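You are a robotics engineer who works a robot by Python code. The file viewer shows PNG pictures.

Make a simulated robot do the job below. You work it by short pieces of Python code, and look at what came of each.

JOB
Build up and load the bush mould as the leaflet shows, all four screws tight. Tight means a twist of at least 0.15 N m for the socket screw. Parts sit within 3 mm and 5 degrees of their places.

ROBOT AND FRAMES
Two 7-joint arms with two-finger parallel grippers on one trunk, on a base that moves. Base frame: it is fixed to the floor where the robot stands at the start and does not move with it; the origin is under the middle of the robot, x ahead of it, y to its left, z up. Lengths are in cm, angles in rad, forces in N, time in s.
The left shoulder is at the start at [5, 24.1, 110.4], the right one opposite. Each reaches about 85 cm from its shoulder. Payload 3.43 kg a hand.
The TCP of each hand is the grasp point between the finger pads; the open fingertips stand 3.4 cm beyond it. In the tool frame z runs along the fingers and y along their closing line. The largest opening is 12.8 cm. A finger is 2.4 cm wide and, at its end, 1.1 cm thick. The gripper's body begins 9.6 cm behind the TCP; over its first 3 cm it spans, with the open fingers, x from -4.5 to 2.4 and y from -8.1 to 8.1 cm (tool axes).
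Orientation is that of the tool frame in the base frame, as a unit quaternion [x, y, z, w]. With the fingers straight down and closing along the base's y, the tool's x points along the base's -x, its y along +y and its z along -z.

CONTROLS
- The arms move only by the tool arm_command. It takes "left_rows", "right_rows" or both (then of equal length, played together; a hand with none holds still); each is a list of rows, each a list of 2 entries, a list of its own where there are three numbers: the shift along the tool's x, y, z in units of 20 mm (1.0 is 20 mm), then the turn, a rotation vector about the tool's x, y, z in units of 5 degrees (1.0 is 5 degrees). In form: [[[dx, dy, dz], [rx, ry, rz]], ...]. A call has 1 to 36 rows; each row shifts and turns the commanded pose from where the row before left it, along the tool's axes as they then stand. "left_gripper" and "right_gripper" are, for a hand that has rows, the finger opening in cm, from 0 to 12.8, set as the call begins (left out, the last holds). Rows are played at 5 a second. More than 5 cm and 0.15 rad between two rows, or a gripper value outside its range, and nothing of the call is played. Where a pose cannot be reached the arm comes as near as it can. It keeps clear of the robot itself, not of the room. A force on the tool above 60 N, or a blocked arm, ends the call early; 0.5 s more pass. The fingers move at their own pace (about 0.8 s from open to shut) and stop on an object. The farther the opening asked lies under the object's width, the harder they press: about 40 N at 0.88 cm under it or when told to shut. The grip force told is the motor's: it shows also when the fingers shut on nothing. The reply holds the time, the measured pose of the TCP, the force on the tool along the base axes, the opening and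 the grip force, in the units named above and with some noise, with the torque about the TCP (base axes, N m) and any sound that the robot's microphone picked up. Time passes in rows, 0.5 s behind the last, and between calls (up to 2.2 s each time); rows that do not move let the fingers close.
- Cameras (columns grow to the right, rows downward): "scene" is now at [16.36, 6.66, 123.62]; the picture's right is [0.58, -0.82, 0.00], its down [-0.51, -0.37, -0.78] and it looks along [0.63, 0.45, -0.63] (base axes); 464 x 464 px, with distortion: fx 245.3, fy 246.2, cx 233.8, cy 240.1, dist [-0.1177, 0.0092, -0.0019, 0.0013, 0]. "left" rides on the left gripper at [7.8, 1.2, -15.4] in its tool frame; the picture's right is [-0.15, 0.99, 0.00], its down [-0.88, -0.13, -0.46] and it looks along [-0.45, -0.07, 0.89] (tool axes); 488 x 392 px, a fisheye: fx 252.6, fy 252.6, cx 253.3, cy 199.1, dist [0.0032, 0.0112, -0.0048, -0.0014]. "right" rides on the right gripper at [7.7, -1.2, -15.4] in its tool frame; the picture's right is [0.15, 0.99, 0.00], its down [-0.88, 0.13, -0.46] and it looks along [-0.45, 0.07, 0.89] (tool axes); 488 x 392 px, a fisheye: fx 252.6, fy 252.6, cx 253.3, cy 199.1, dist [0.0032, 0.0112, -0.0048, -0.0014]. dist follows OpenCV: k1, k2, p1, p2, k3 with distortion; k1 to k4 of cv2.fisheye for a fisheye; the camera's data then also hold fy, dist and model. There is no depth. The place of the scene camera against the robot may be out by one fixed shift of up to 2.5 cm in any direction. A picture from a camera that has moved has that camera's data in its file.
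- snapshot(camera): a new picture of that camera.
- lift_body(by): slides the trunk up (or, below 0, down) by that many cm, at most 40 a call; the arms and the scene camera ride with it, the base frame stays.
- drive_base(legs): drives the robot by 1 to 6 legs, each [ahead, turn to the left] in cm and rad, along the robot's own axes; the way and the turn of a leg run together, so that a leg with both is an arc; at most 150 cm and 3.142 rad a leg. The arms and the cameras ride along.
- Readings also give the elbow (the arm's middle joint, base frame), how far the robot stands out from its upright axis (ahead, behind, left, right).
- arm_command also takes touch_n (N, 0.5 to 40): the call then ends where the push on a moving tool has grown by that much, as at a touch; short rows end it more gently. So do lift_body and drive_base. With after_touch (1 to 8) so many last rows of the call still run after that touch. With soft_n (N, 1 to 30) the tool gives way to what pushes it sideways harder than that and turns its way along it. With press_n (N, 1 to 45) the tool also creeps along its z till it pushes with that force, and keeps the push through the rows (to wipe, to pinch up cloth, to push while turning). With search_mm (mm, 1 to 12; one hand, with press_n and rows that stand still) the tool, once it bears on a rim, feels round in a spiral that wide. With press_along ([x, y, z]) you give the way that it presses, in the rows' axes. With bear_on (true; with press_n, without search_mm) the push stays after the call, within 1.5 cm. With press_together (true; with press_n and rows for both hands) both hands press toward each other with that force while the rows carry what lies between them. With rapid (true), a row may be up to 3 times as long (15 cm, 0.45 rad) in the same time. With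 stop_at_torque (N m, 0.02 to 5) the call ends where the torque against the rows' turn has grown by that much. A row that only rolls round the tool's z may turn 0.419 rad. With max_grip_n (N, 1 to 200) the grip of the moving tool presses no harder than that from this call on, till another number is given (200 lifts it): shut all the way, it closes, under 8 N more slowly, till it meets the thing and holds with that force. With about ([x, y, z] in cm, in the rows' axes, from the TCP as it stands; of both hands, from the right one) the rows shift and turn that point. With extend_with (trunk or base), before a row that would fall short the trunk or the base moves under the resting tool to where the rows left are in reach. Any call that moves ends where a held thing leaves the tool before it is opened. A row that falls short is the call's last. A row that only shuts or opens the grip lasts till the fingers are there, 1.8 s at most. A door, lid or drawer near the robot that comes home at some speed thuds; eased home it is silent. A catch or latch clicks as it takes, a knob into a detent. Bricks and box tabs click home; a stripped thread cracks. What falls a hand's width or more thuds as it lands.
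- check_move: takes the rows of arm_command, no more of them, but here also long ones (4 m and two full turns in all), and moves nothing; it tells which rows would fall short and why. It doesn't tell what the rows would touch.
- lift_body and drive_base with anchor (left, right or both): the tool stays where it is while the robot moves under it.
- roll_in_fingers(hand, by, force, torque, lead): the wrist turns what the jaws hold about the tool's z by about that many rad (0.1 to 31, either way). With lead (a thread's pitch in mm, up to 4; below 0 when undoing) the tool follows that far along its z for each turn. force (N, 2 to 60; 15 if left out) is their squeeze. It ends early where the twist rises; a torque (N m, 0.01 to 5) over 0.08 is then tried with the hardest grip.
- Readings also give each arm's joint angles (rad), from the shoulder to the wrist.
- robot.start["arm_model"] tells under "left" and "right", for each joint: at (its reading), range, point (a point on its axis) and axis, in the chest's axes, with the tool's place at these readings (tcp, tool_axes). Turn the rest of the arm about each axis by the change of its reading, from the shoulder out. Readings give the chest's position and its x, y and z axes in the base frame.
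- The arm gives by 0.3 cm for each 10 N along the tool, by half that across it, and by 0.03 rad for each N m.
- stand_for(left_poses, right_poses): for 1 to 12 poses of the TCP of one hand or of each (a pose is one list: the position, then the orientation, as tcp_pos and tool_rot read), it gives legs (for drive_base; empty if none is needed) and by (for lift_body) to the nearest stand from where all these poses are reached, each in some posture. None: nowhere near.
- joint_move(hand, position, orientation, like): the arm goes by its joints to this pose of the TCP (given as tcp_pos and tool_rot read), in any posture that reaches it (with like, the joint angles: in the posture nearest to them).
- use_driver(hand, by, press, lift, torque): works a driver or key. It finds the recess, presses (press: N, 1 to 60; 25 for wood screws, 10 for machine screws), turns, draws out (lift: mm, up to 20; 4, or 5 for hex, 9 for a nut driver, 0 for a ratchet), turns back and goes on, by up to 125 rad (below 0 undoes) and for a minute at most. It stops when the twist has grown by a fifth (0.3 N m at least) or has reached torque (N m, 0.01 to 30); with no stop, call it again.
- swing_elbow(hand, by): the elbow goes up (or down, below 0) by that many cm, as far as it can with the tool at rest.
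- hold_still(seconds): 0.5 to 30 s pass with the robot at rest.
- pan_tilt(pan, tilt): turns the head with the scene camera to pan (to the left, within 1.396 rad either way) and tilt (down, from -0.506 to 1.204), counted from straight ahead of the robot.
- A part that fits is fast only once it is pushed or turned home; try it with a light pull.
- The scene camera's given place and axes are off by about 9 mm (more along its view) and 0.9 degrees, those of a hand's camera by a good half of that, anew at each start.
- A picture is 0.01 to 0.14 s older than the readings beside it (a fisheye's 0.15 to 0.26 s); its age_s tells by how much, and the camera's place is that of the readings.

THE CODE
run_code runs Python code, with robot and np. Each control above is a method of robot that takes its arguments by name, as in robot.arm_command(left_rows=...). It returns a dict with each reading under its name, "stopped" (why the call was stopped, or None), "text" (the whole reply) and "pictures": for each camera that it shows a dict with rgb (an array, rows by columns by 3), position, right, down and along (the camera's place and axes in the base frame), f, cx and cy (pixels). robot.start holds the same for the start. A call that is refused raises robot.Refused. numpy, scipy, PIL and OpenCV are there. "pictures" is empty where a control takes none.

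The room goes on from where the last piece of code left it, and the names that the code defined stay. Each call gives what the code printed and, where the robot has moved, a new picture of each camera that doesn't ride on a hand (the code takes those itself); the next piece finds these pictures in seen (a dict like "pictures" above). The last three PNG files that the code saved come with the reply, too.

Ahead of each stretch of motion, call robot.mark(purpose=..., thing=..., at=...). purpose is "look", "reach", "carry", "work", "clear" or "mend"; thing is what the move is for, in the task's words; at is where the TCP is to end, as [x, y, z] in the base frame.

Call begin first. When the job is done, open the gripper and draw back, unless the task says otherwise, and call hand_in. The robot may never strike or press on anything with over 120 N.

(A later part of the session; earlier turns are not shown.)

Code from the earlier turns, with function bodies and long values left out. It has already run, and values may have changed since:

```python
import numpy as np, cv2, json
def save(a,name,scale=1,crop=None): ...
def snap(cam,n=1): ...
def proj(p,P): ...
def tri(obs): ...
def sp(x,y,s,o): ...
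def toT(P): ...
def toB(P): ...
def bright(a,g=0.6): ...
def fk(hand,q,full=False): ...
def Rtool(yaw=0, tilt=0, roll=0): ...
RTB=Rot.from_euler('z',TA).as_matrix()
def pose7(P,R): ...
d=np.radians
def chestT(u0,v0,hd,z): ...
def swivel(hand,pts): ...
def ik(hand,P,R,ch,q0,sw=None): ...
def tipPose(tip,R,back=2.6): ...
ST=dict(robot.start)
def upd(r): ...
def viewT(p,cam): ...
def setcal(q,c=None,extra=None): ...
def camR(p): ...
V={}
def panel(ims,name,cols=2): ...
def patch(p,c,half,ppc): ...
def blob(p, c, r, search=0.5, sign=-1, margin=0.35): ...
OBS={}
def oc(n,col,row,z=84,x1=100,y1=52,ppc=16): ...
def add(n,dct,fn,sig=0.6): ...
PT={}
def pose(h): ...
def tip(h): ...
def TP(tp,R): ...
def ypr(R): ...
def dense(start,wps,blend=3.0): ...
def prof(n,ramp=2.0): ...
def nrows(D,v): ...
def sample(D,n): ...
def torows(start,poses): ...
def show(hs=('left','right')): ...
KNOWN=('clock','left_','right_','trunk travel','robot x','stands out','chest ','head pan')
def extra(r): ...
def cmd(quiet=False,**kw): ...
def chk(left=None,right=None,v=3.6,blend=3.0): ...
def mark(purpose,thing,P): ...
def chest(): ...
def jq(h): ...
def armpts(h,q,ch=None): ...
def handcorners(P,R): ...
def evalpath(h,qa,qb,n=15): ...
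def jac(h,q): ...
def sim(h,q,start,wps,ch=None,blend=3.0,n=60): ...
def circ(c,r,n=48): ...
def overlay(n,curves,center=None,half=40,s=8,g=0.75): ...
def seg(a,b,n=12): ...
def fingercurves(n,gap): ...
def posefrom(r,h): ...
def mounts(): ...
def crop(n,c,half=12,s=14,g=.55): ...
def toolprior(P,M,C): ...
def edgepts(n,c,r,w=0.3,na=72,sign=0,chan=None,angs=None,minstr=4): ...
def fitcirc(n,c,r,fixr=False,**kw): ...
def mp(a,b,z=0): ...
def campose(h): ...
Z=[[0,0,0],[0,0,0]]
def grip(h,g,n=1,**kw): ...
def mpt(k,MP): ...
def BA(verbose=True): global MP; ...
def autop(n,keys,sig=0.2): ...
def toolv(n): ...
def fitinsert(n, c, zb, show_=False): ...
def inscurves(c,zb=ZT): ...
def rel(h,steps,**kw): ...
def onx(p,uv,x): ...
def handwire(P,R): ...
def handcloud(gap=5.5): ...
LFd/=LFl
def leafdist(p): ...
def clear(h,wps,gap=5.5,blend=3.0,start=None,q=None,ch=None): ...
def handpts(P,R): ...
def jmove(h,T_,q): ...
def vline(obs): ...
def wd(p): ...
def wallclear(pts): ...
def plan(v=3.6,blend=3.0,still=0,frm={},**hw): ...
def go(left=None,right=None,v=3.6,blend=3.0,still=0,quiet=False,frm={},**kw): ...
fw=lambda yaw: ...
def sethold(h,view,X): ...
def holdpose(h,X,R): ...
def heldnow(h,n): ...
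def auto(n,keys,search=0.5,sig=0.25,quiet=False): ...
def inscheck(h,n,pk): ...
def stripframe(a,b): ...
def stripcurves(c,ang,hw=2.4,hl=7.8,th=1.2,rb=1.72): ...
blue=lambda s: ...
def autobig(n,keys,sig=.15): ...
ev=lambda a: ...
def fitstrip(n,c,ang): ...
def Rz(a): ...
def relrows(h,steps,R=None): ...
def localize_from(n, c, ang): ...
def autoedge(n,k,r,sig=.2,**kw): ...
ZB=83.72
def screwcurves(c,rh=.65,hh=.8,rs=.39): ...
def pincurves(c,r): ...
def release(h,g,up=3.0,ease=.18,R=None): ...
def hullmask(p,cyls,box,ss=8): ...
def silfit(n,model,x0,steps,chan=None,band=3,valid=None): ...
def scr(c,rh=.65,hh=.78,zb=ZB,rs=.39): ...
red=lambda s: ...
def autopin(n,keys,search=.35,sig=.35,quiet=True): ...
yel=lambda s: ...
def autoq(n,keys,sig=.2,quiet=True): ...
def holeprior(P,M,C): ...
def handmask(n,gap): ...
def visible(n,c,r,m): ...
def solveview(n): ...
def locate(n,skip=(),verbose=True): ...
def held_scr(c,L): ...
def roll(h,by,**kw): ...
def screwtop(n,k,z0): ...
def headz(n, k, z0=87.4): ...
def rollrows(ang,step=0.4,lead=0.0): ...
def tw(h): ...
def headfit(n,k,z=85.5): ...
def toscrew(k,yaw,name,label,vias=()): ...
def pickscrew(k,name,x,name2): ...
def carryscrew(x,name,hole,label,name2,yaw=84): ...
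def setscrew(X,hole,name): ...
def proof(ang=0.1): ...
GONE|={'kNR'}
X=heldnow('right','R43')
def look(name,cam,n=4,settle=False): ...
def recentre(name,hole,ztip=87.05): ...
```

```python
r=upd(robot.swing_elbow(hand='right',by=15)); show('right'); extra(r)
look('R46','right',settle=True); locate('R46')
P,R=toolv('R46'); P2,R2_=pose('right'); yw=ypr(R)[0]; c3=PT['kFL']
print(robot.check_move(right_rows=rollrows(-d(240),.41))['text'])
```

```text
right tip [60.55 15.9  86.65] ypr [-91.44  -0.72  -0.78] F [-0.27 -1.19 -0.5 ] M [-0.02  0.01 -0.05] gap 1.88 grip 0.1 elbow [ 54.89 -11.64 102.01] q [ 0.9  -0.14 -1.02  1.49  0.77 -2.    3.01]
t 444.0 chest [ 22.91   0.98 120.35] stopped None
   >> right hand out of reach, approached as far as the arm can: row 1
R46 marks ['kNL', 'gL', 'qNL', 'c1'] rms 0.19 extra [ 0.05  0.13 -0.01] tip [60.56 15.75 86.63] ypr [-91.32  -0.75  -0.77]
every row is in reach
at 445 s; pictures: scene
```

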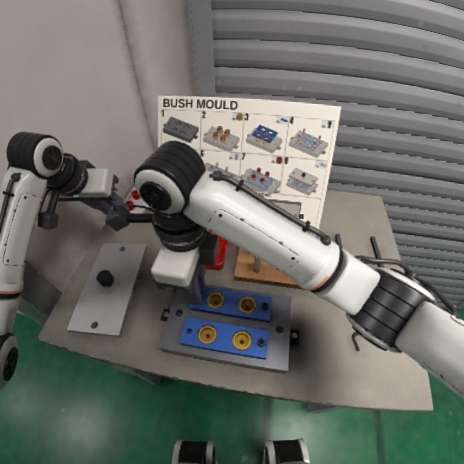

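```python
r=cmd(right_rows=relrows('right',[[0,0,.25]])+rollrows(-d(240),.41),right_gripper=2.4)
r=upd(robot.swing_elbow(hand='right',by=float(118-toT(np.array(ST['right_elbow']))[2]))); show('right'); extra(r)
look('R47','right',settle=True); locate('R47'); print(headz('R47','kFL',87.45))
save(V['R47']['rgb'],'r0.png',2)
```

```text
right tip [60.55 15.9  86.65] ypr [-91.44  -0.72  -0.78] F [ 0.91 -0.15  0.4 ] M [-0.01 -0.02 -0.02] gap 2.36 grip 0.1 elbow [ 54.89 -11.64 102.01] q [ 0.9  -0.14 -1.02  1.49  0.77 -2.    3.01]
t 445.1 chest [ 22.91   0.98 120.35] stopped None
   >> right hand out of reach, approached as far as the arm can: row 1 (row 1: joint 6, 7 at its end (1 is at the shoulder); short by 0.4 cm and 0.0 rad) | right joints allow a turn about the tool's z of: [0.0, -6.283]
right tip [60.55 15.9  86.65] ypr [-91.44  -0.72  -0.78] F [-0.17 -0.15 -0.4 ] M [-0.01  0.   -0.04] gap 2.36 grip 0.0 elbow [ 54.89 -11.64 102.01] q [ 0.9  -0.14 -1.02  1.49  0.77 -2.    3.01]
t 445.6 chest [ 22.91   0.98 120.35] stopped None
   >> right hand out of reach, approached as far as the arm can: row 1
R47 marks ['kNL', 'gL', 'c1'] rms 0.19 extra [ 0.07  0.14 -0.05] tip [60.56 15.76 86.67] ypr [-91.32  -0.74  -0.79]
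[87.64 87.54]
at 446 s; pictures: scene, r0.png
```

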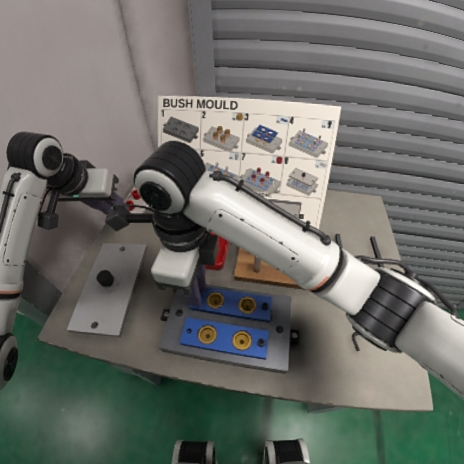

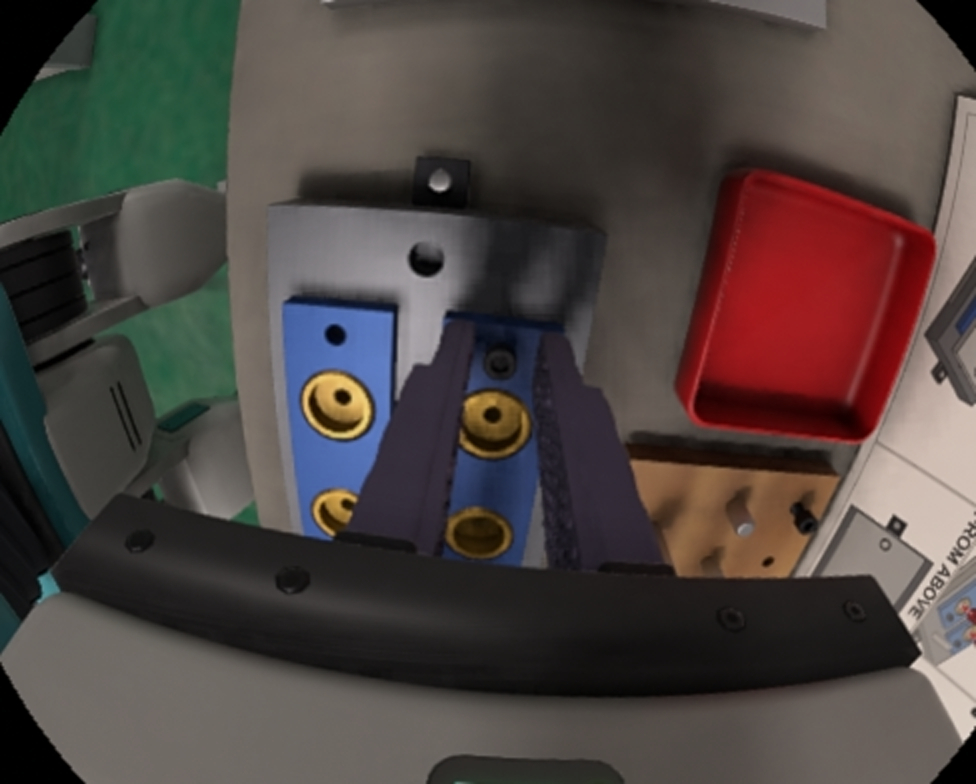

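```python
rows=rollrows(-d(240),.41); t=robot.check_move(right_rows=rows)['text']; print(t)
if 'every row' in t:
    r=cmd(right_rows=rows)
    r=upd(robot.swing_elbow(hand='right',by=float(118-toT(np.array(ST['right_elbow']))[2]))); show('right'); extra(r)
    look('R47','right',settle=True); locate('R47'); print(headz('R47','kFL',87.45))
    save(V['R47']['rgb'],'r0.png',2)
```

```text
every row is in reach
right tip [60.72 15.93 86.62] ypr [148.65   0.92  -0.04] F [ 0.32 -0.02 -0.8 ] M [-0.01  0.   -0.02] gap 2.36 grip 0.0 elbow [ 61.75 -14.68 113.85] q [ 1.35 -0.   -1.53  1.48  1.36 -1.58 -0.94]
t 448.8 chest [ 22.95   1.03 120.22] stopped None
   >> right joints allow a turn about the tool's z of: [4.189, -2.094]
right tip [60.7  15.96 86.62] ypr [148.42   1.04  -0.03] F [-0.04 -0.09 -0.6 ] M [ 0.01  0.01 -0.02] gap 2.36 grip 0.1 elbow [ 62.17 -14.33 117.16] q [ 1.48 -0.01 -1.68  1.48  1.5  -1.45 -0.92]
t 449.7 chest [ 22.9    0.96 120.24] stopped None
R47 marks ['lidF', 'gR', 'qNR', 'qFR'] rms 0.18 extra [ 0.01 -0.02 -0.09] tip [60.6  15.84 86.61] ypr [148.44   1.08  -0.02]
[87.51 87.47]
at 450 s; pictures: scene, r0.png
```

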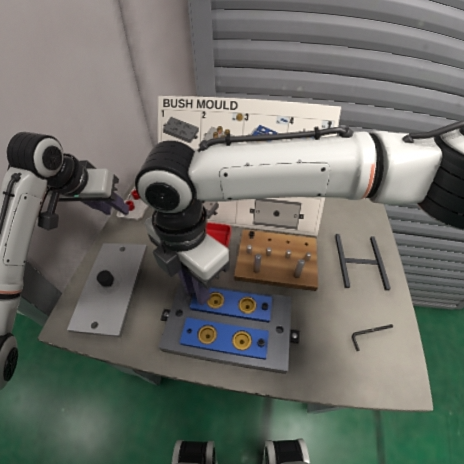

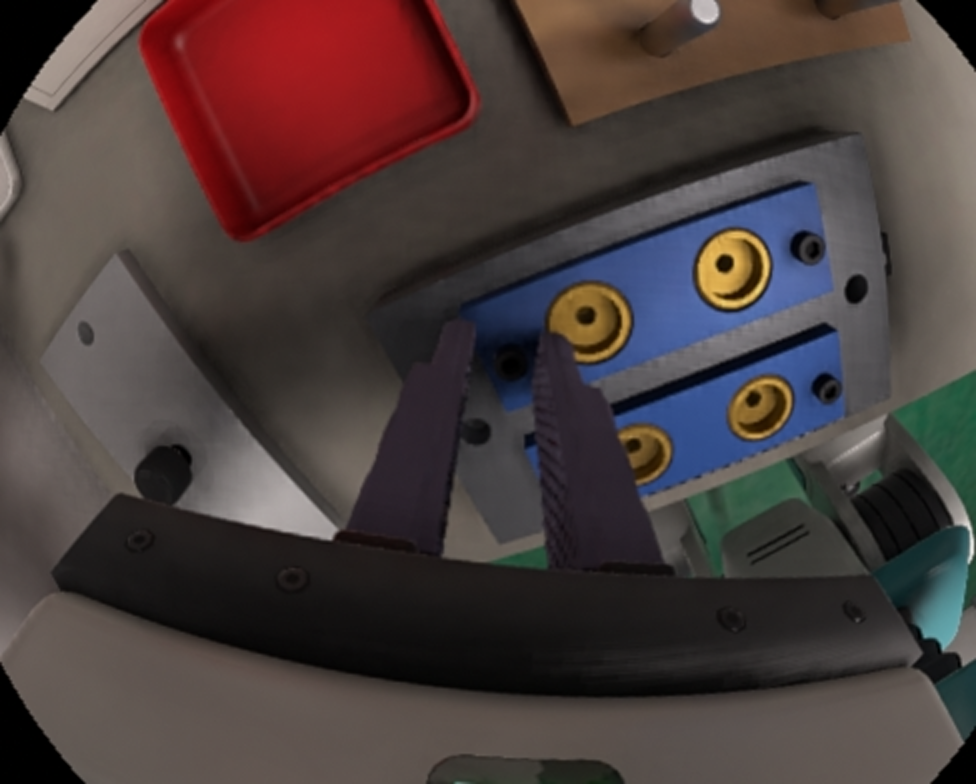

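```python
rows=torows(toolv('R47'),[TP([c3[0],c3[1],86.9],Rtool(d(148.5),0))])
r=cmd(right_rows=rows+[Z])
look('R48','right',settle=True); locate('R48')
def fwd(ang=np.pi,force=25,tq=0.12):
    r=cmd(right_rows=[Z]*3+rollrows(ang,.4,1.25),right_gripper=0,max_grip_n=force,stop_at_torque=tq,quiet=True); line(); return r
def back(ang=np.pi):
    r=cmd(right_rows=[Z]*2+rollrows(-ang,.4),right_gripper=2.1,quiet=True); line(); return r
def line():
    P,R=pose('right'); print('t',ST['clock'],'tip',tip('right'),'ypr',ypr(R),'F',RTB.T@np.array(ST['right_force']),'Mz %.2f'%tw('right'),'gap',ST['right_finger_gap'],ST['right_finger_force'],'elbow z',ST['right_elbow'][2],ST['stopped'])
def extra(r):
    x=[l for l in r['text'].split('\n') if not l.startswith(KNOWN+('right joints allow','left joints allow'))]
    if x: print('   >>',' | '.join(x))
```

```text
right tip [60.45 15.53 86.87] ypr [148.88  -0.08  -0.47] F [-0.24 -0.33 -0.4 ] M [-0.01  0.01 -0.01] gap 2.36 grip 0.1 elbow [ 62.21 -14.   117.46] q [ 1.49 -0.01 -1.68  1.51  1.49 -1.45 -0.9 ]
t 450.7 chest [ 22.89   0.95 120.23] stopped None
   >> right joints allow a turn about the tool's z of: [3.84, -2.094]
R48 marks ['lidF', 'gR', 'qNR', 'qFR'] rms 0.18 extra [ 0.18 -0.02  0.05] tip [60.32 15.58 86.86] ypr [148.92  -0.07  -0.29]
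at 451 s; pictures: scene
```

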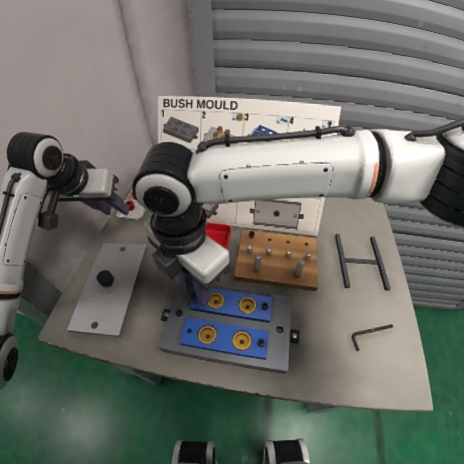

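```python
r=fwd()
if not r['stopped']:
    r=back(); r=fwd()
look('R49','right'); locate('R49'); print(headz('R49','kFL',87.35))
```

```text
t 454.7 tip [60.43 15.74 86.87] ypr [-31.35   0.19   0.48] F [1.59 3.13 0.3 ] Mz -0.02 gap 1.08 23.2 elbow z 115.18 None
t 457.6 tip [60.34 15.69 86.93] ypr [148.77  -0.09  -0.35] F [-0.2  0.3  1. ] Mz 0.00 gap 2.08 0.2 elbow z 117.69 None
t 461.4 tip [60.43 15.62 86.83] ypr [-31.81   0.33   0.14] F [ 3.01 -2.95  0.6 ] Mz 0.00 gap 1.04 21.0 elbow z 115.31 None
R49 marks ['kNL', 'lidF', 'gL', 'gR', 'qNL', 'qNR', 'qFR'] rms 0.17 extra [0.01 0.02 0.02] tip [60.52 15.6  86.8 ] ypr [-31.51   0.34   0.38]
[87.5  87.44]
at 461 s; pictures: scene
```

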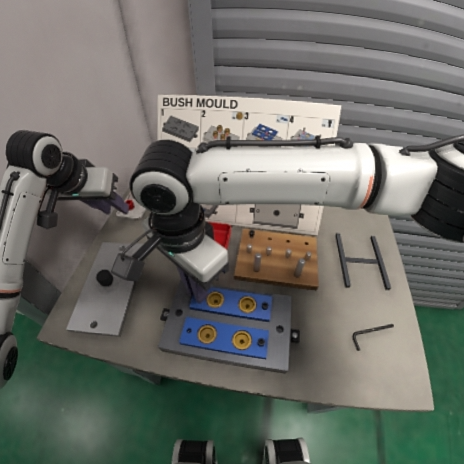

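```python
for i in range(7):
    r=back(); r=fwd()
    if r['stopped'] or abs(tw('right'))>.08: break
look('R50','right'); locate('R50'); print(i,headz('R50','kFL',87.2))
```

```text
t 464.3 tip [60.48 15.74 86.85] ypr [148.77  -0.1   -0.24] F [0.15 0.37 0.1 ] Mz -0.03 gap 2.11 0.0 elbow z 117.59 None
t 467.9 tip [60.4  15.65 86.87] ypr [-31.7    0.32   0.26] F [2.94 0.32 3.2 ] Mz 0.00 gap 1.05 20.8 elbow z 115.34 None
t 471.2 tip [60.49 15.63 86.77] ypr [148.88  -0.32  -0.37] F [-0.24  0.74  0.7 ] Mz -0.02 gap 2.08 0.3 elbow z 117.43 None
t 474.5 tip [60.52 15.65 86.78] ypr [-31.81   0.32   0.26] F [ 1.76 -1.25  0.  ] Mz 0.02 gap 1.1 21.7 elbow z 115.25 None
t 477.5 tip [60.27 15.73 86.69] ypr [148.88  -0.44  -0.26] F [ 1.41 -0.25  0.3 ] Mz -0.05 gap 2.12 0.0 elbow z 117.63 None
t 480.8 tip [60.54 15.68 86.71] ypr [-31.46   0.44   0.27] F [ 2.2  -1.76 -0.2 ] Mz 0.02 gap 1.08 23.7 elbow z 115.3 None
t 483.7 tip [60.49 15.57 86.54] ypr [149.    -0.43  -0.38] F [-0.63  0.04 -0.2 ] Mz 0.02 gap 2.08 0.0 elbow z 117.66 None
t 487.0 tip [60.46 15.59 86.51] ypr [-31.35   0.11   0.01] F [ 1.28 -0.3  -0.3 ] Mz 0.01 gap 1.08 21.1 elbow z 114.43 None
t 489.7 tip [60.26 15.71 86.5 ] ypr [148.99   0.     0.  ] F [ 0.35  0.07 -0.5 ] Mz -0.03 gap 2.07 0.1 elbow z 117.37 None
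   >> stopped in row 8 (right hand): the torque grew by the amount asked; the commanded pose is now the measured one
t 492.4 tip [60.37 15.62 86.57] ypr [69.56  0.4  -0.41] F [ 1.03 -1.17  0.8 ] Mz 0.10 gap 1.08 21.6 elbow z 116.56 stopped in row 8 (right hand): the torque grew by the amount asked; the commanded pose is now the measured one
R50 marks ['kNL', 'qNL', 'qNR', 'qFR', 'c1', 'c2', 'c3', 'g1'] rms 0.15 extra [ 0.   -0.18 -0.09] tip [60.39 15.69 86.44] ypr [69.63  0.34 -0.27]
4 [87.12 87.11]
at 492 s; pictures: scene
```

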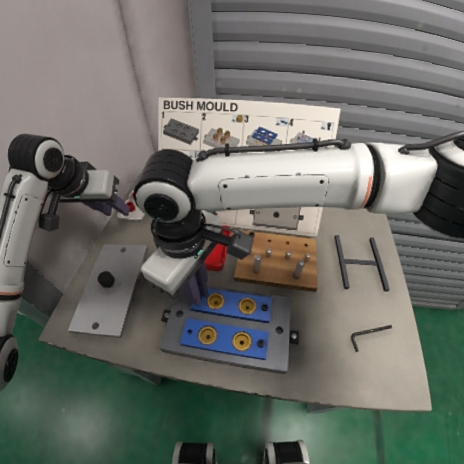

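```python
r=cmd(right_rows=[Z]*2+rollrows(0.15,0.05)+[Z]*2,right_gripper=0,max_grip_n=200,quiet=True); line()
if tw('right')<0.2 and ST['right_finger_gap']<1.1:
    r=cmd(right_rows=rollrows(0.12,0.04)+[Z]*2,quiet=True); line()
```

```text
t 493.8 tip [60.35 15.59 86.57] ypr [61.13  0.19 -0.48] F [ 0.31 -0.56  0.6 ] Mz 0.22 gap 1.06 39.3 elbow z 116.49 None
at 494 s; pictures: scene
```

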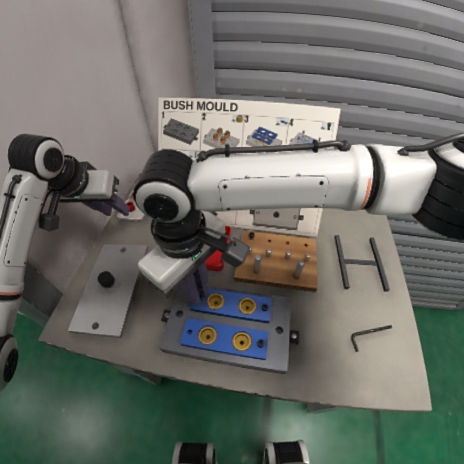

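```python
mark('clear','socket screw 3',pose('right')[0]+[0,0,5])
r=grip('right',2.4,quiet=True); GONE|={'kFL'}
def toscrew(k,yaw,name,label):
    Rs=Rtool(d(yaw),0); s=PT[k]; t0=tip('right'); R0_=pose('right')[1]
    wr=[TP([t0[0],t0[1],92.3],R0_),TP([s[0],s[1],92.3],Rs),TP([s[0],s[1],86.3],Rs)]
    clear('right',wr,2.4)
    mark('reach',label,TP([s[0],s[1],84.85],Rs)[0])
    go(right=wr,v=3.6,still=0,blend=3.0)
    look(name,'right',settle=True); locate(name)
    x,rms,_=headfit(name,k,PT[k][2]); print('screw',x,rms,PT[k]); return x
x=toscrew('s1',60,'R51','socket screw 4')
panel([overlay('R51',screwcurves([x[0],x[1],85.5],.61,.85),half=28,s=10,g=.45),V['R51']['rgb']],'a.png')
```

```text
right leaflet 3.3 wall 29.1 arm axis to wall 34.4 ikerr 0.00 q [ 1.44  0.1  -1.6   0.97  1.48 -1.47  0.01] elbow [ 62.55 -17.49 116.58] low elbow 116.4
right tip [79.14  7.55 86.45] ypr [60.08  0.17 -0.15] F [-0.57  0.45 -0.6 ] M [ 0.01  0.02 -0.03] gap 2.48 grip 0.2 elbow [ 62.6  -17.44 116.56] q [ 1.43  0.1  -1.57  0.97  1.45 -1.48  0.01]
t 497.2 chest [ 23.     1.06 120.92] stopped None
R51 marks ['lidN', 'gL', 'qFL', 'qFR', 'c1', 'c2', 'c3', 'g1'] rms 0.13 extra [-0.01 -0.06 -0.03] tip [78.99  7.63 86.29] ypr [60.31  0.32 -0.1 ]
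screw [78.9   7.58] 5.4 [78.89  7.54 85.57]
at 498 s; pictures: scene, a.png
```

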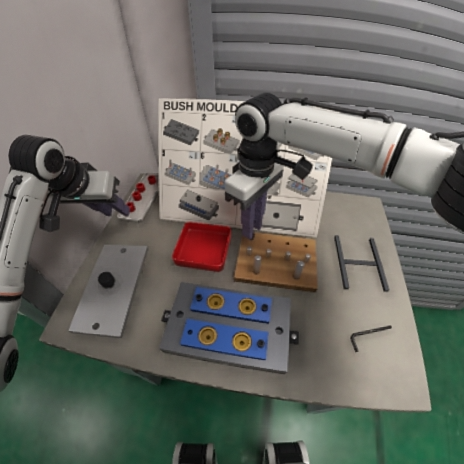

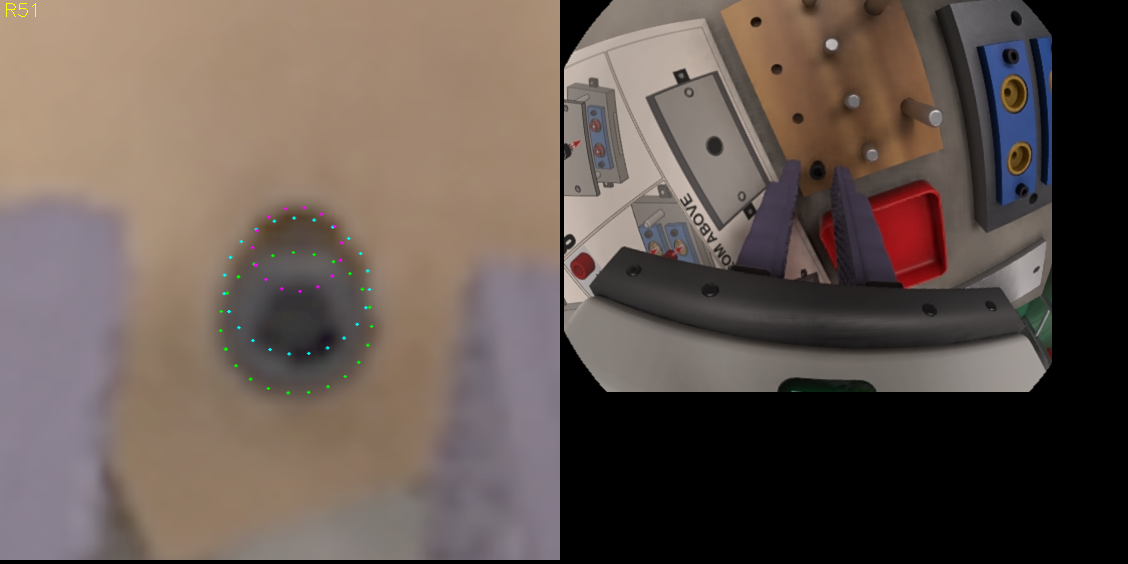

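```python
def carryscrew(x,name,hole,label,name2,yaw=84):
    Rg=toolv(name)[1]; t=PT[hole]; Rp=Rtool(d(yaw),0)
    wr=[holdpose('right',[x[0],x[1],93.3],Rg),holdpose('right',[t[0],t[1],93.3],Rp),holdpose('right',[t[0],t[1],89.8],Rp)]
    clear('right',wr,1.3)
    mark('carry',label,holdpose('right',[t[0],t[1],87.7],Rp)[0])
    go(right=wr,v=3.3,frm={'right':name},blend=3.2)
    look(name2,'right',settle=True); locate(name2); X=heldnow('right',name2); print('head',X,'hole',t,'corr',(t-X)[:2])
    panel([overlay(name2,held_scr(X,1.9)+[circ(t,.44,20)],half=24,s=14,g=.4),V[name2]['rgb']],'a.png')
    return X
x2=pickscrew('s1','R51',x,'R52')
X=carryscrew(x2,'R52','kNL','socket screw 4 to the near left hole','R53',yaw=145)
print(robot.check_move(right_rows=rollrows(np.pi,.4))['text'])
def leaf(n,v0,v1,s0,s1,ppc=40):
    vs=v1-(np.arange(int((v1-v0)*ppc))+.5)/ppc; ss=s1-(np.arange(int((s1-s0)*ppc))+.5)/ppc
    S_,Vv=np.meshgrid(ss,vs,indexing='ij'); P=np.stack([83.15+S_*LFd[0],Vv,82.4+S_*LFd[1]],-1).reshape(-1,3)
    uv=proj(V[n],P).reshape(S_.shape+(2,)).astype(np.float32); return cv2.remap(V[n]['rgb'],uv[...,0],uv[...,1],cv2.INTER_CUBIC)
panel([leaf('R51',-9,14,0,21),leaf('R41',-9,14,0,21)],'b.png')
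```

```text
right tip [78.95  7.58 85.15] ypr [60.24  0.17 -0.15] F [-0.02 -0.32 -0.1 ] M [-0.    0.02  0.05] gap 1.18 grip 16.9 elbow [ 62.5  -17.1  115.72] q [ 1.4   0.09 -1.57  0.96  1.44 -1.46  0.  ]
t 500.3 chest [ 23.     1.06 120.92] stopped None
R52 marks ['lidN', 'gL', 'qFL', 'qFR', 'c1', 'c2', 'c3', 'g1'] rms 0.14 extra [-0.06 -0.11  0.02] tip [78.92  7.69 84.89] ypr [60.3   0.25 -0.05]
held at [ 0.12 -0.    2.72] 6.2
right leaflet 3.3 wall 27.6 arm axis to wall 34.3 ikerr 0.00 q [ 1.46 -0.04 -1.62  1.69  1.45 -1.54 -0.62] elbow [ 61.77 -13.18 117.29] low elbow 115.8
right tip [53.37 15.68 89.16] ypr [144.97   0.46   0.05] F [ 0.37 -0.15  0.  ] M [0.02 0.03 0.  ] gap 1.18 grip 16.9 elbow [ 61.83 -13.17 117.46] q [ 1.46 -0.04 -1.63  1.69  1.46 -1.53 -0.62]
t 504.3 chest [ 22.96   0.91 121.07] stopped None
R53 marks ['lidN', 'lidF', 'gL', 'gR', 'qNR', 'qFL', 'qFR'] rms 0.12 extra [ 0.22 -0.07  0.03] tip [53.33 15.66 89.07] ypr [144.88   0.46   0.04]
head [53.44 15.59 89.75] hole [53.63 15.65 86.41] corr [0.2  0.06]
every row is in reach
at 505 s; pictures: scene, a.png, b.png
```

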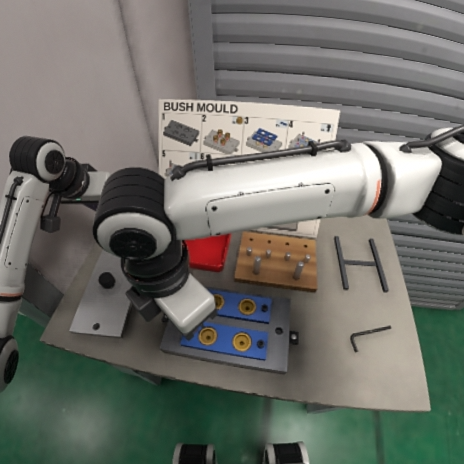

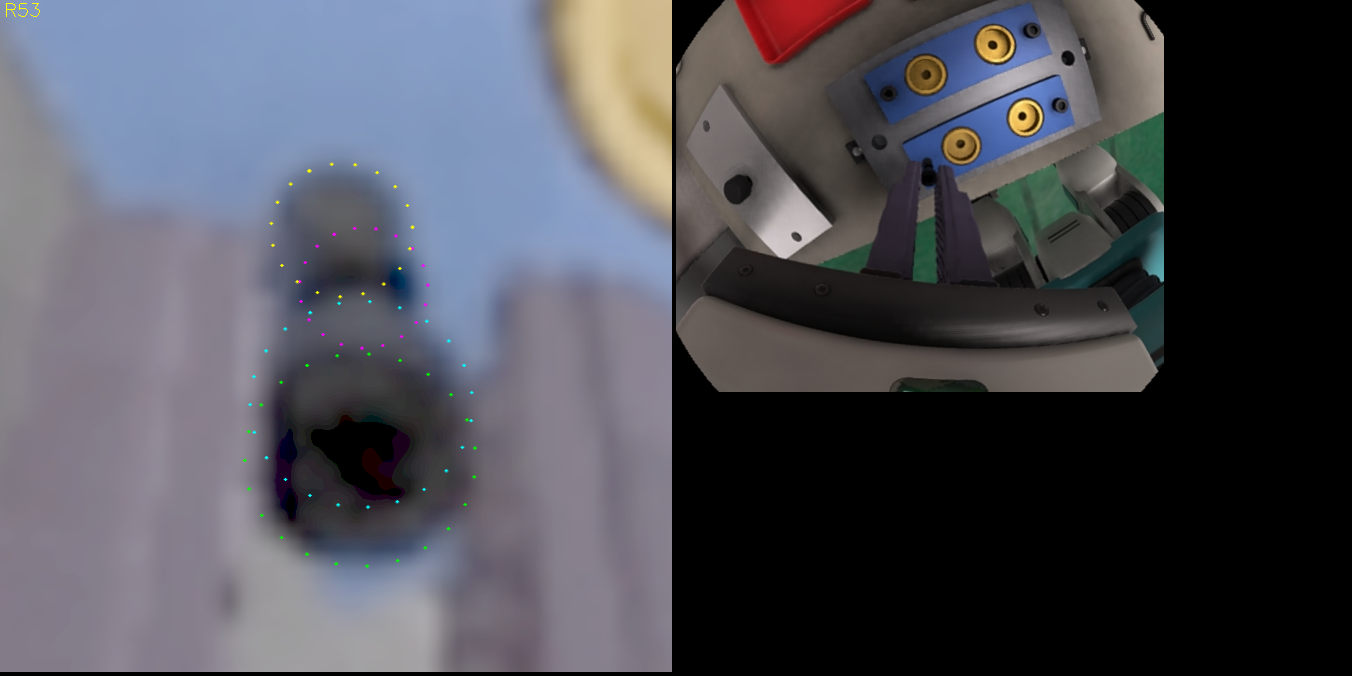

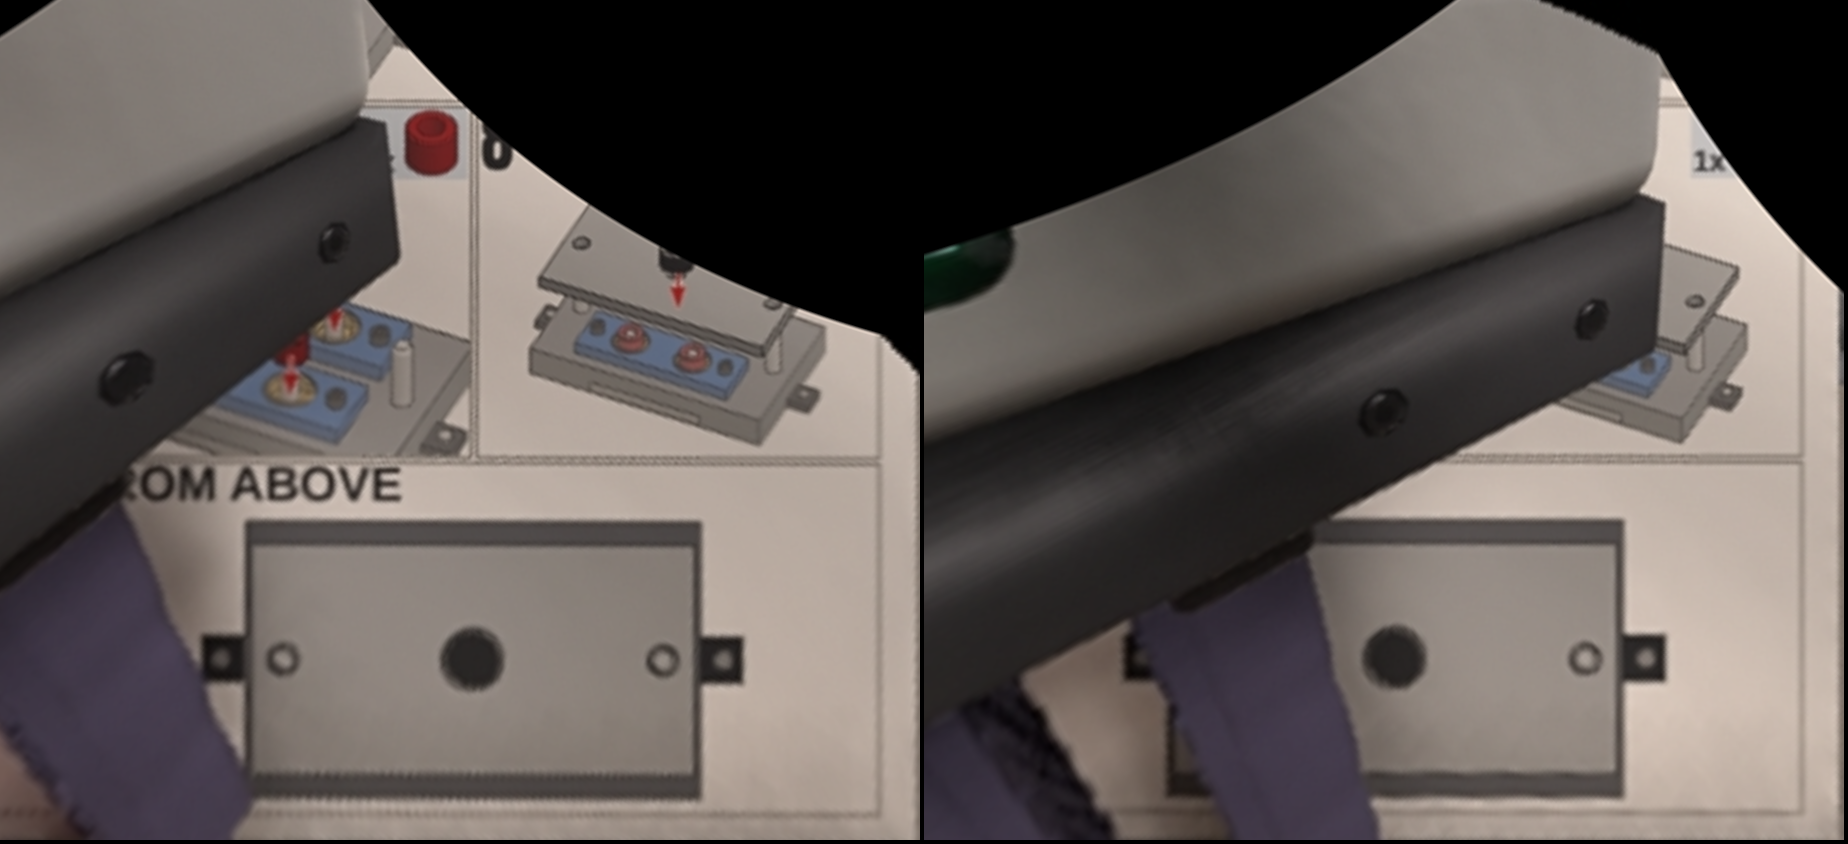

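```python
setscrew(X,'kNL','R54')
```

```text
right tip [53.87 15.74 88.5 ] ypr [144.84   0.46   0.05] F [0.13 0.59 1.1 ] M [0.02 0.01 0.04] gap 1.18 grip 17.2 elbow [ 61.92 -13.38 116.91] q [ 1.45 -0.04 -1.64  1.67  1.45 -1.52 -0.63]
t 506.4 chest [ 22.96   0.91 121.06] stopped stopped in row 6 (right hand): the force on the tool changed by as much as was asked; the commanded pose now lies on the row's line, as far along as the tool got
   >> stopped in row 6 (right hand): the force on the tool changed by as much as was asked; the commanded pose now lies on the row's line, as far along as the tool got
sunk 0.6799999999999926 expected about 2.104285562340118
R54 marks ['lidN', 'lidF', 'gL', 'gR', 'qNR', 'qFL', 'qFR'] rms 0.11 extra [ 0.2  -0.05 -0.09] tip [53.73 15.73 88.36] ypr [144.89   0.51   0.  ]
head [53.83 15.66 89.04] hole [53.63 15.65 86.41] headz [88.19 87.43]
at 506 s; pictures: scene, a.png
```

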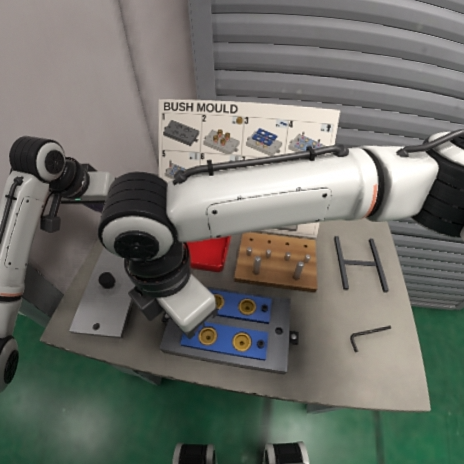

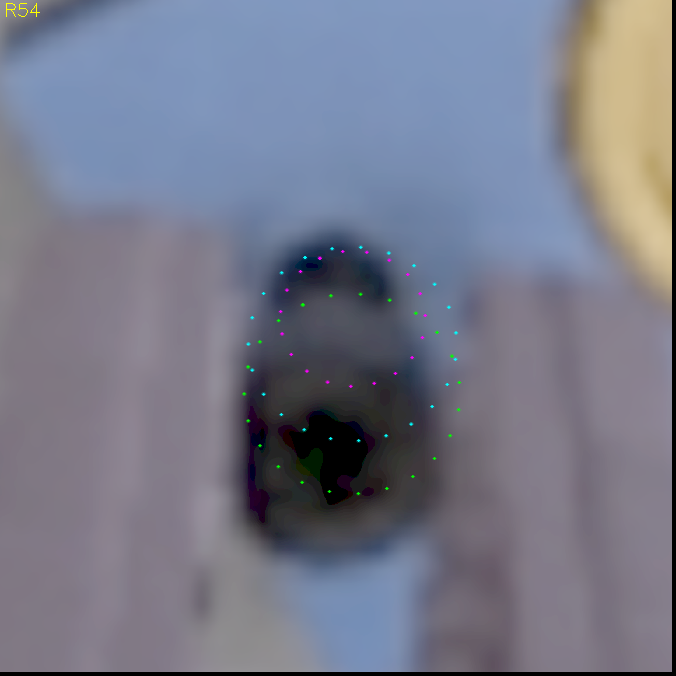

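```python
z0=tip('right')[2]
r=rel('right',[[-.08,0,.1],[-.09,-.01,0],[0,0,0]]+[[0,0,-.2]]*9,touch_n=4)
print('sunk',z0-tip('right')[2])
look('R55','right',settle=True); locate('R55'); X=heldnow('right','R55'); print(X,PT['kNL'],headz('R55','kNL',87.6))
panel([overlay('R55',held_scr(np.r_[PT['kNL'][:2],87.68],1.9)[:2]+[circ(PT['kNL'],.44,20)],half=24,s=14,g=.4)],'a.png',1)
```

```text
right tip [53.54 15.77 87.07] ypr [144.97  -0.33  -0.15] F [0.   0.54 0.9 ] M [-0.02  0.02  0.02] gap 1.08 grip 19.8 elbow [ 61.57 -13.04 116.53] q [ 1.43 -0.05 -1.66  1.67  1.42 -1.5  -0.62]
t 509.4 chest [ 22.96   0.91 121.07] stopped stopped in row 12 (right hand): the force on the tool changed by as much as was asked; the commanded pose now lies on the row's line, as far along as the tool got
   >> stopped in row 12 (right hand): the force on the tool changed by as much as was asked; the commanded pose now lies on the row's line, as far along as the tool got
sunk 1.4300409576341053
R55 marks ['lidN', 'lidF', 'gL', 'gR', 'qNR', 'qFL', 'qFR'] rms 0.10 extra [ 0.28 -0.02  0.03] tip [53.45 15.71 87.06] ypr [144.9   -0.08   0.01]
[53.55 15.64 87.74] [53.63 15.65 86.41] [87.86 87.7 ]
at 510 s; pictures: scene, a.png
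```

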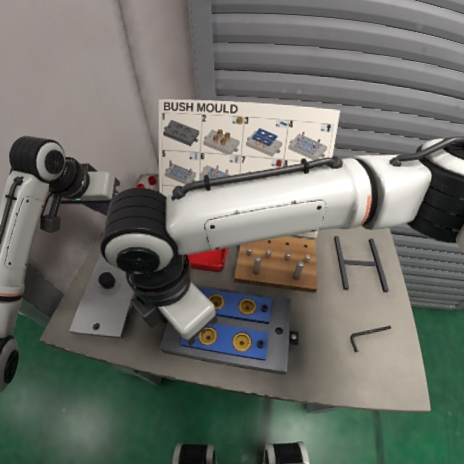

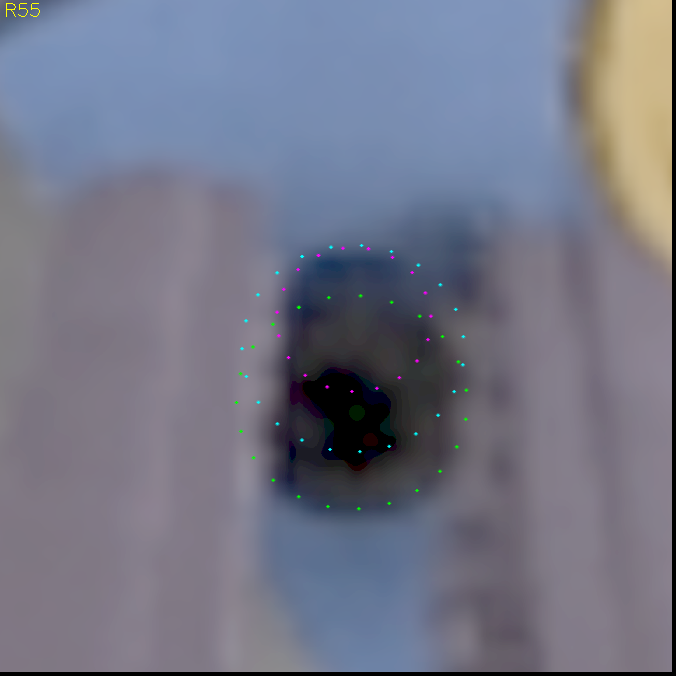

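```python
mark('work','socket screw 4',[PT['kNL'][0],PT['kNL'][1],89.9])
r=rel('right',[[0,0,0],[0,0,0],[.13,-.05,.1]],right_gripper=2.0,quiet=True); line()
r=fwd()
for i in range(4):
    if r['stopped'] or abs(tw('right'))>.08: break
    r=back(); r=fwd()
look('R56','right'); locate('R56'); print(i,headz('R56','kNL',87.4))
```

```text
t 510.9 tip [53.64 15.76 87.12] ypr [144.97  -0.23  -0.03] F [-0.69 -0.37 -0.5 ] Mz -0.01 gap 1.98 0.0 elbow z 116.53 None
t 514.2 tip [53.62 15.59 87.21] ypr [-35.73   0.03  -0.23] F [-1.67 -2.78 -0.4 ] Mz -0.01 gap 1.09 21.3 elbow z 110.63 None
t 517.1 tip [53.78 15.71 87.03] ypr [144.97  -0.14   0.21] F [-0.34 -0.3  -0.5 ] Mz -0.02 gap 2.08 0.0 elbow z 116.91 None
t 520.4 tip [53.8  15.64 87.03] ypr [-35.38   0.04  -0.34] F [-0.47 -1.97 -0.5 ] Mz 0.01 gap 1.09 20.6 elbow z 110.66 None
t 523.1 tip [53.89 15.63 86.98] ypr [144.84  -0.15   0.33] F [-0.41  0.06 -0.5 ] Mz 0.03 gap 2.06 0.0 elbow z 116.37 None
t 526.3 tip [53.64 15.79 87.01] ypr [-35.27  -0.32  -0.27] F [-0.92 -3.08  2.1 ] Mz 0.04 gap 1.04 20.9 elbow z 110.64 None
t 529.6 tip [53.74 15.89 87.01] ypr [144.73  -0.03   0.23] F [-0.35  1.    1.2 ] Mz -0.01 gap 2.09 0.1 elbow z 116.5 None
t 532.9 tip [53.6  15.66 86.9 ] ypr [-35.5    0.15  -0.33] F [-0.25 -2.49  0.5 ] Mz 0.01 gap 1.04 21.4 elbow z 110.67 None
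t 535.5 tip [53.81 15.64 86.64] ypr [145.08  -0.04   0.34] F [0.82 0.42 0.7 ] Mz 0.01 gap 2.1 0.1 elbow z 116.15 None
t 538.8 tip [53.55 15.61 86.67] ypr [-35.03   0.01  -0.11] F [-3.04 -2.44  0.1 ] Mz 0.05 gap 1.17 24.6 elbow z 110.49 None
R56 marks None rms -1.00 extra [0. 0. 0.] tip [53.46 15.76 86.7 ] ypr [-35.04   0.09  -0.01]
3 [86.98 87.  ]
at 539 s; pictures: scene
```

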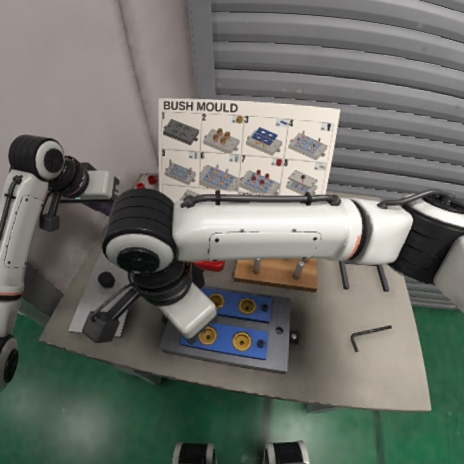

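```python
r=back()
look('R57','right',settle=True); locate('R57'); print(headz('R57','kNL',87.4))
panel([overlay('R57',held_scr(np.r_[PT['kNL'][:2],87.4],1.9)[:2],half=24,s=14,g=.4),V['R56']['rgb']],'a.png',2)
```

```text
t 541.8 tip [53.75 15.88 86.73] ypr [144.84   0.09   0.24] F [-0.18  1.15 -0.5 ] Mz 0.01 gap 2.09 0.1 elbow z 116.45 None
R57 marks ['lidF', 'gL', 'gR', 'qNR', 'qFL', 'qFR'] rms 0.09 extra [ 0.27 -0.08  0.06] tip [53.6  15.73 86.66] ypr [144.86   0.22   0.12]
[87.54 87.5 ]
at 542 s; pictures: scene, a.png
```

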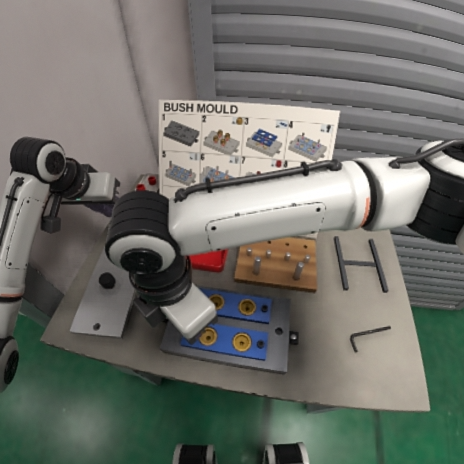

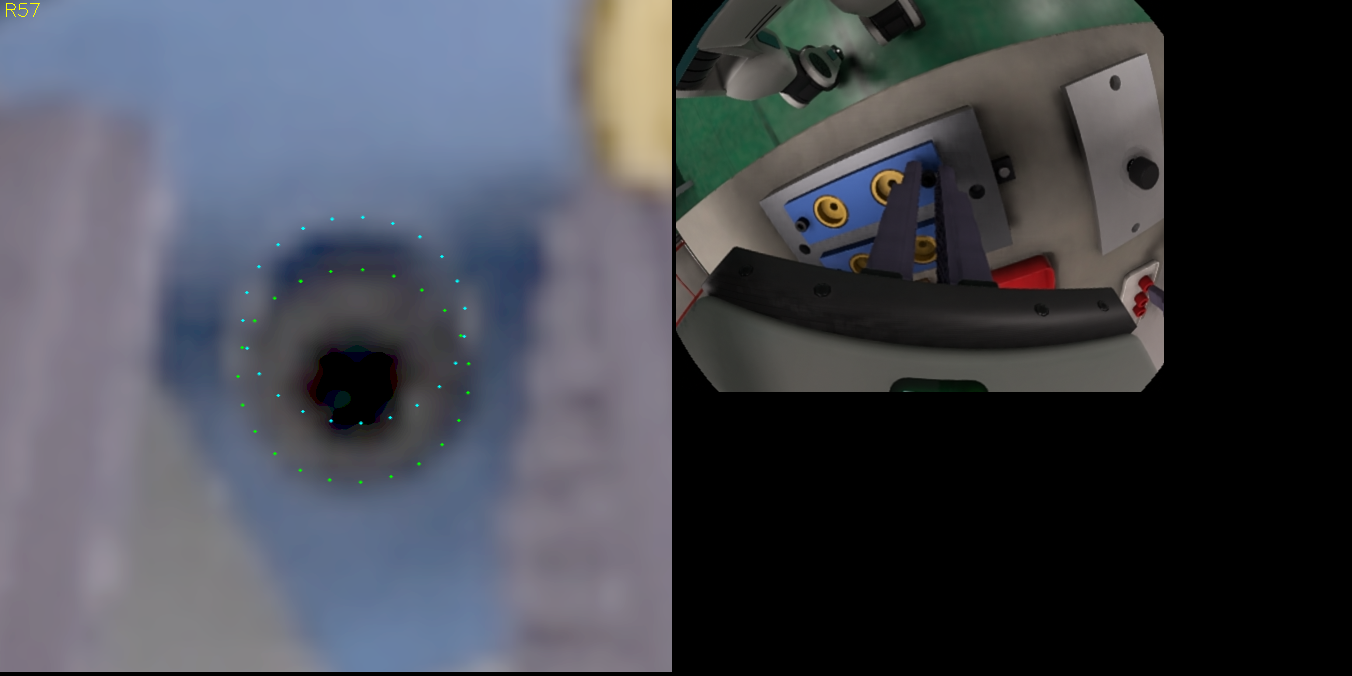

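```python
r=rel('right',[[.02,-.05,.24]],quiet=True)
r=fwd()
for i in range(7):
    if r['stopped'] or abs(tw('right'))>.08: break
    r=back(); r=fwd()
look('R58','right',settle=True); locate('R58'); print(i,headz('R58','kNL',87.2))
```

```text
t 546.1 tip [53.59 15.57 86.98] ypr [-35.38  -0.17  -0.48] F [-3.38  0.18  2.5 ] Mz 0.03 gap 1.06 21.2 elbow z 111.03 None
t 549.0 tip [53.72 15.66 86.93] ypr [144.73  -0.01   0.11] F [-0.21 -0.24  0.2 ] Mz 0.03 gap 2.07 0.0 elbow z 116.52 None
t 552.4 tip [53.6  15.82 86.87] ypr [-35.38  -0.07  -0.35] F [-2.7  -1.06  2.1 ] Mz 0.00 gap 1.05 21.3 elbow z 111.24 None
t 555.3 tip [53.66 15.64 86.91] ypr [144.73  -0.03   0.23] F [-1.54 -0.35  0.  ] Mz 0.01 gap 2.08 0.0 elbow z 117.01 None
t 558.5 tip [53.55 15.68 86.84] ypr [-35.5   -0.09  -0.24] F [-3.48 -1.4  -0.5 ] Mz 0.06 gap 1.08 20.8 elbow z 111.39 None
t 561.4 tip [53.69 15.65 86.84] ypr [144.97   0.09   0.24] F [-0.13 -0.59  0.  ] Mz 0.01 gap 2.06 0.1 elbow z 116.49 None
t 564.8 tip [53.59 15.71 86.67] ypr [-34.92  -0.18  -0.48] F [-4.28 -2.04  0.2 ] Mz 0.00 gap 1.07 21.1 elbow z 111.39 None
t 567.7 tip [53.61 15.63 86.63] ypr [144.97  -0.01   0.11] F [1.36 0.42 0.  ] Mz 0.00 gap 2.07 0.1 elbow z 116.62 None
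t 571.3 tip [53.6  15.75 86.66] ypr [-35.27  -0.42  -0.39] F [-3.81 -1.69  0.6 ] Mz 0.03 gap 1.05 21.2 elbow z 111.02 None
t 574.1 tip [53.61 15.76 86.69] ypr [144.73   0.07   0.35] F [ 0.19 -0.08 -0.5 ] Mz -0.01 gap 2.1 0.1 elbow z 116.79 None
   >> stopped in row 5 (right hand): the torque grew by the amount asked; the commanded pose is now the measured one
t 576.2 tip [53.65 15.73 86.69] ypr [131.45   0.16  -0.2 ] F [ 0.91 -0.69  0.2 ] Mz 0.03 gap 1.08 21.4 elbow z 116.17 stopped in row 5 (right hand): the torque grew by the amount asked; the commanded pose is now the measured one
R58 marks ['lidF', 'gL', 'gR', 'qNR', 'qFL', 'qFR'] rms 0.08 extra [ 0.09 -0.05  0.01] tip [53.55 15.66 86.55] ypr [131.53   0.19  -0.1 ]
5 [87.26 87.22]
at 577 s; pictures: scene
```

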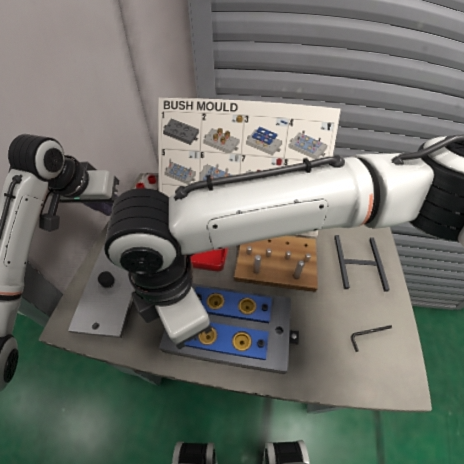

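```python
r=cmd(right_rows=[Z]*2+rollrows(0.17,0.05)+[Z]*2,right_gripper=0,max_grip_n=200,quiet=True); line()
for i in range(3):
    if tw('right')<0.2 and ST['right_finger_gap']<1.1:
        r=cmd(right_rows=rollrows(0.1,0.04)+[Z]*2,quiet=True); line()
```

```text
t 578.4 tip [53.65 15.72 86.69] ypr [122.19  -0.11  -0.04] F [-2.32 -0.14  0.5 ] Mz 0.26 gap 1.08 40.4 elbow z 116.21 None
at 578 s; pictures: scene
```

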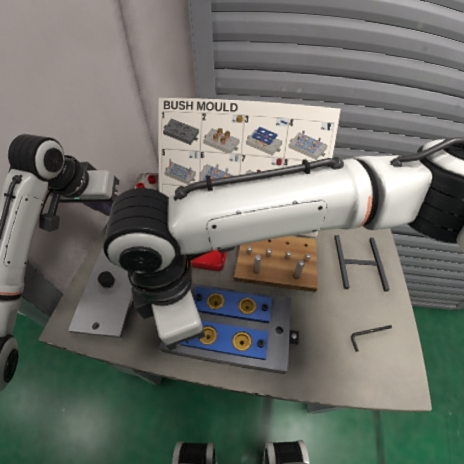

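```python
mark('clear','socket screw 4',pose('right')[0]+[0,0,5])
r=grip('right',2.7,quiet=True); GONE|={'kNL'}
for n in ('R42',):
    for k in [k for k in OBS if k[0]==n]: del OBS[k]
dd=BA(['R58'])
for k in ('g1','g2','c1','c2','c3','c4','gL','gR','hNL','hNR','hFL','hFR','qNL','lidN','lidF'): print(k,PT[k])
gray=lambda s:s[...,2]-0.6*s[...,0]
def pinm(x,r,zt,zb=ZB): return [([x[0],x[1],zt-.15],[x[2],x[3],zb],r),([x[0],x[1],zt],[x[0],x[1],zt-.15],r-.15)]
for n,k in (('R18','g1'),('R22','g1'),('R51','g1'),('R43','g1'),('R24','g1'),('R24','g2'),('R26','g2'),('R36','g2')):
    print(n,k,silfit(n,lambda x:pinm(x,x[4],PT[k][2]),np.r_[PT[k][:2],PT[k][:2],.68],[.03]*5,gray))
```

```text
scene0 [-0.76 -0.14  1.81] [ 0.37 -0.11  0.72] sd [0.15 0.17 0.15] [0.12 0.11 0.1 ]
scene [-0.82 -0.32  1.92] [ 0.39 -0.09  0.76] sd [0.07 0.11 0.1 ] [0.1  0.07 0.06]
left [-0.01  0.57 -0.7 ] [-0.07  0.    0.24] sd [0.02 0.06 0.09] [0.08 0.07 0.06]
right [0.15 0.14 0.79] [-0.07 -0.2   0.06] sd [0.02 0.06 0.09] [0.05 0.04 0.04]
mould [56.977, 9.298, 85.203, -0.003, 3.395, 6.396, 9.587, 3.1] sd [0.02 0.02 0.11 0.   0.   0.01 0.01 0.01]
R58 6 rms 0.08 extra [ 0.01 -0.02  0.03] [ 0.    0.01 -0.06] {}
g1 [69.85  5.36 89.31]
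g2 [69.83 -3.42 89.29]
c1 [74.35  7.56 86.14]
c2 [74.34  3.17 86.13]
c3 [74.34 -1.22 86.11]
c4 [74.34 -5.61 86.1 ]
gL [57.   18.88 85.2 ]
gR [56.95 -0.29 85.2 ]
hNL [53.56 12.41 85.42]
hNR [53.55  6.22 85.44]
hFL [60.38 12.38 85.43]
hFR [60.37  6.17 85.43]
qNL [53.6  12.42 86.35]
lidN [51.8  35.82 83.43]
lidF [70.82 38.23 83.37]
R18 g1 (array([69.86,  5.39, 69.74,  5.3 ,  0.66]), 3.4, array([-12.,  11.]))
R22 g1 (array([69.92,  5.41, 69.71,  5.25,  0.66]), 4.0, array([-13.,   9.]))
R51 g1 (array([69.85,  5.37, 68.66,  6.26,  0.56]), 6.8, array([ 5., 20.]))
R43 g1 (array([69.87,  5.35, 69.71,  5.33,  0.62]), 3.8, array([-9., 13.]))
R24 g1 (array([69.75,  5.62, 69.85,  4.95,  0.56]), 6.6, array([-3., 11.]))
R24 g2 (array([69.84, -3.43, 69.53, -2.92,  0.62]), 7.5, array([-5., 14.]))
R26 g2 (array([69.84, -3.43, 69.79, -3.45,  0.66]), 3.3, array([-12.,  13.]))
R36 g2 (array([69.84, -3.4 , 70.14, -3.41,  0.66]), 3.6, array([-14.,  14.]))
at 579 s; pictures: scene
```

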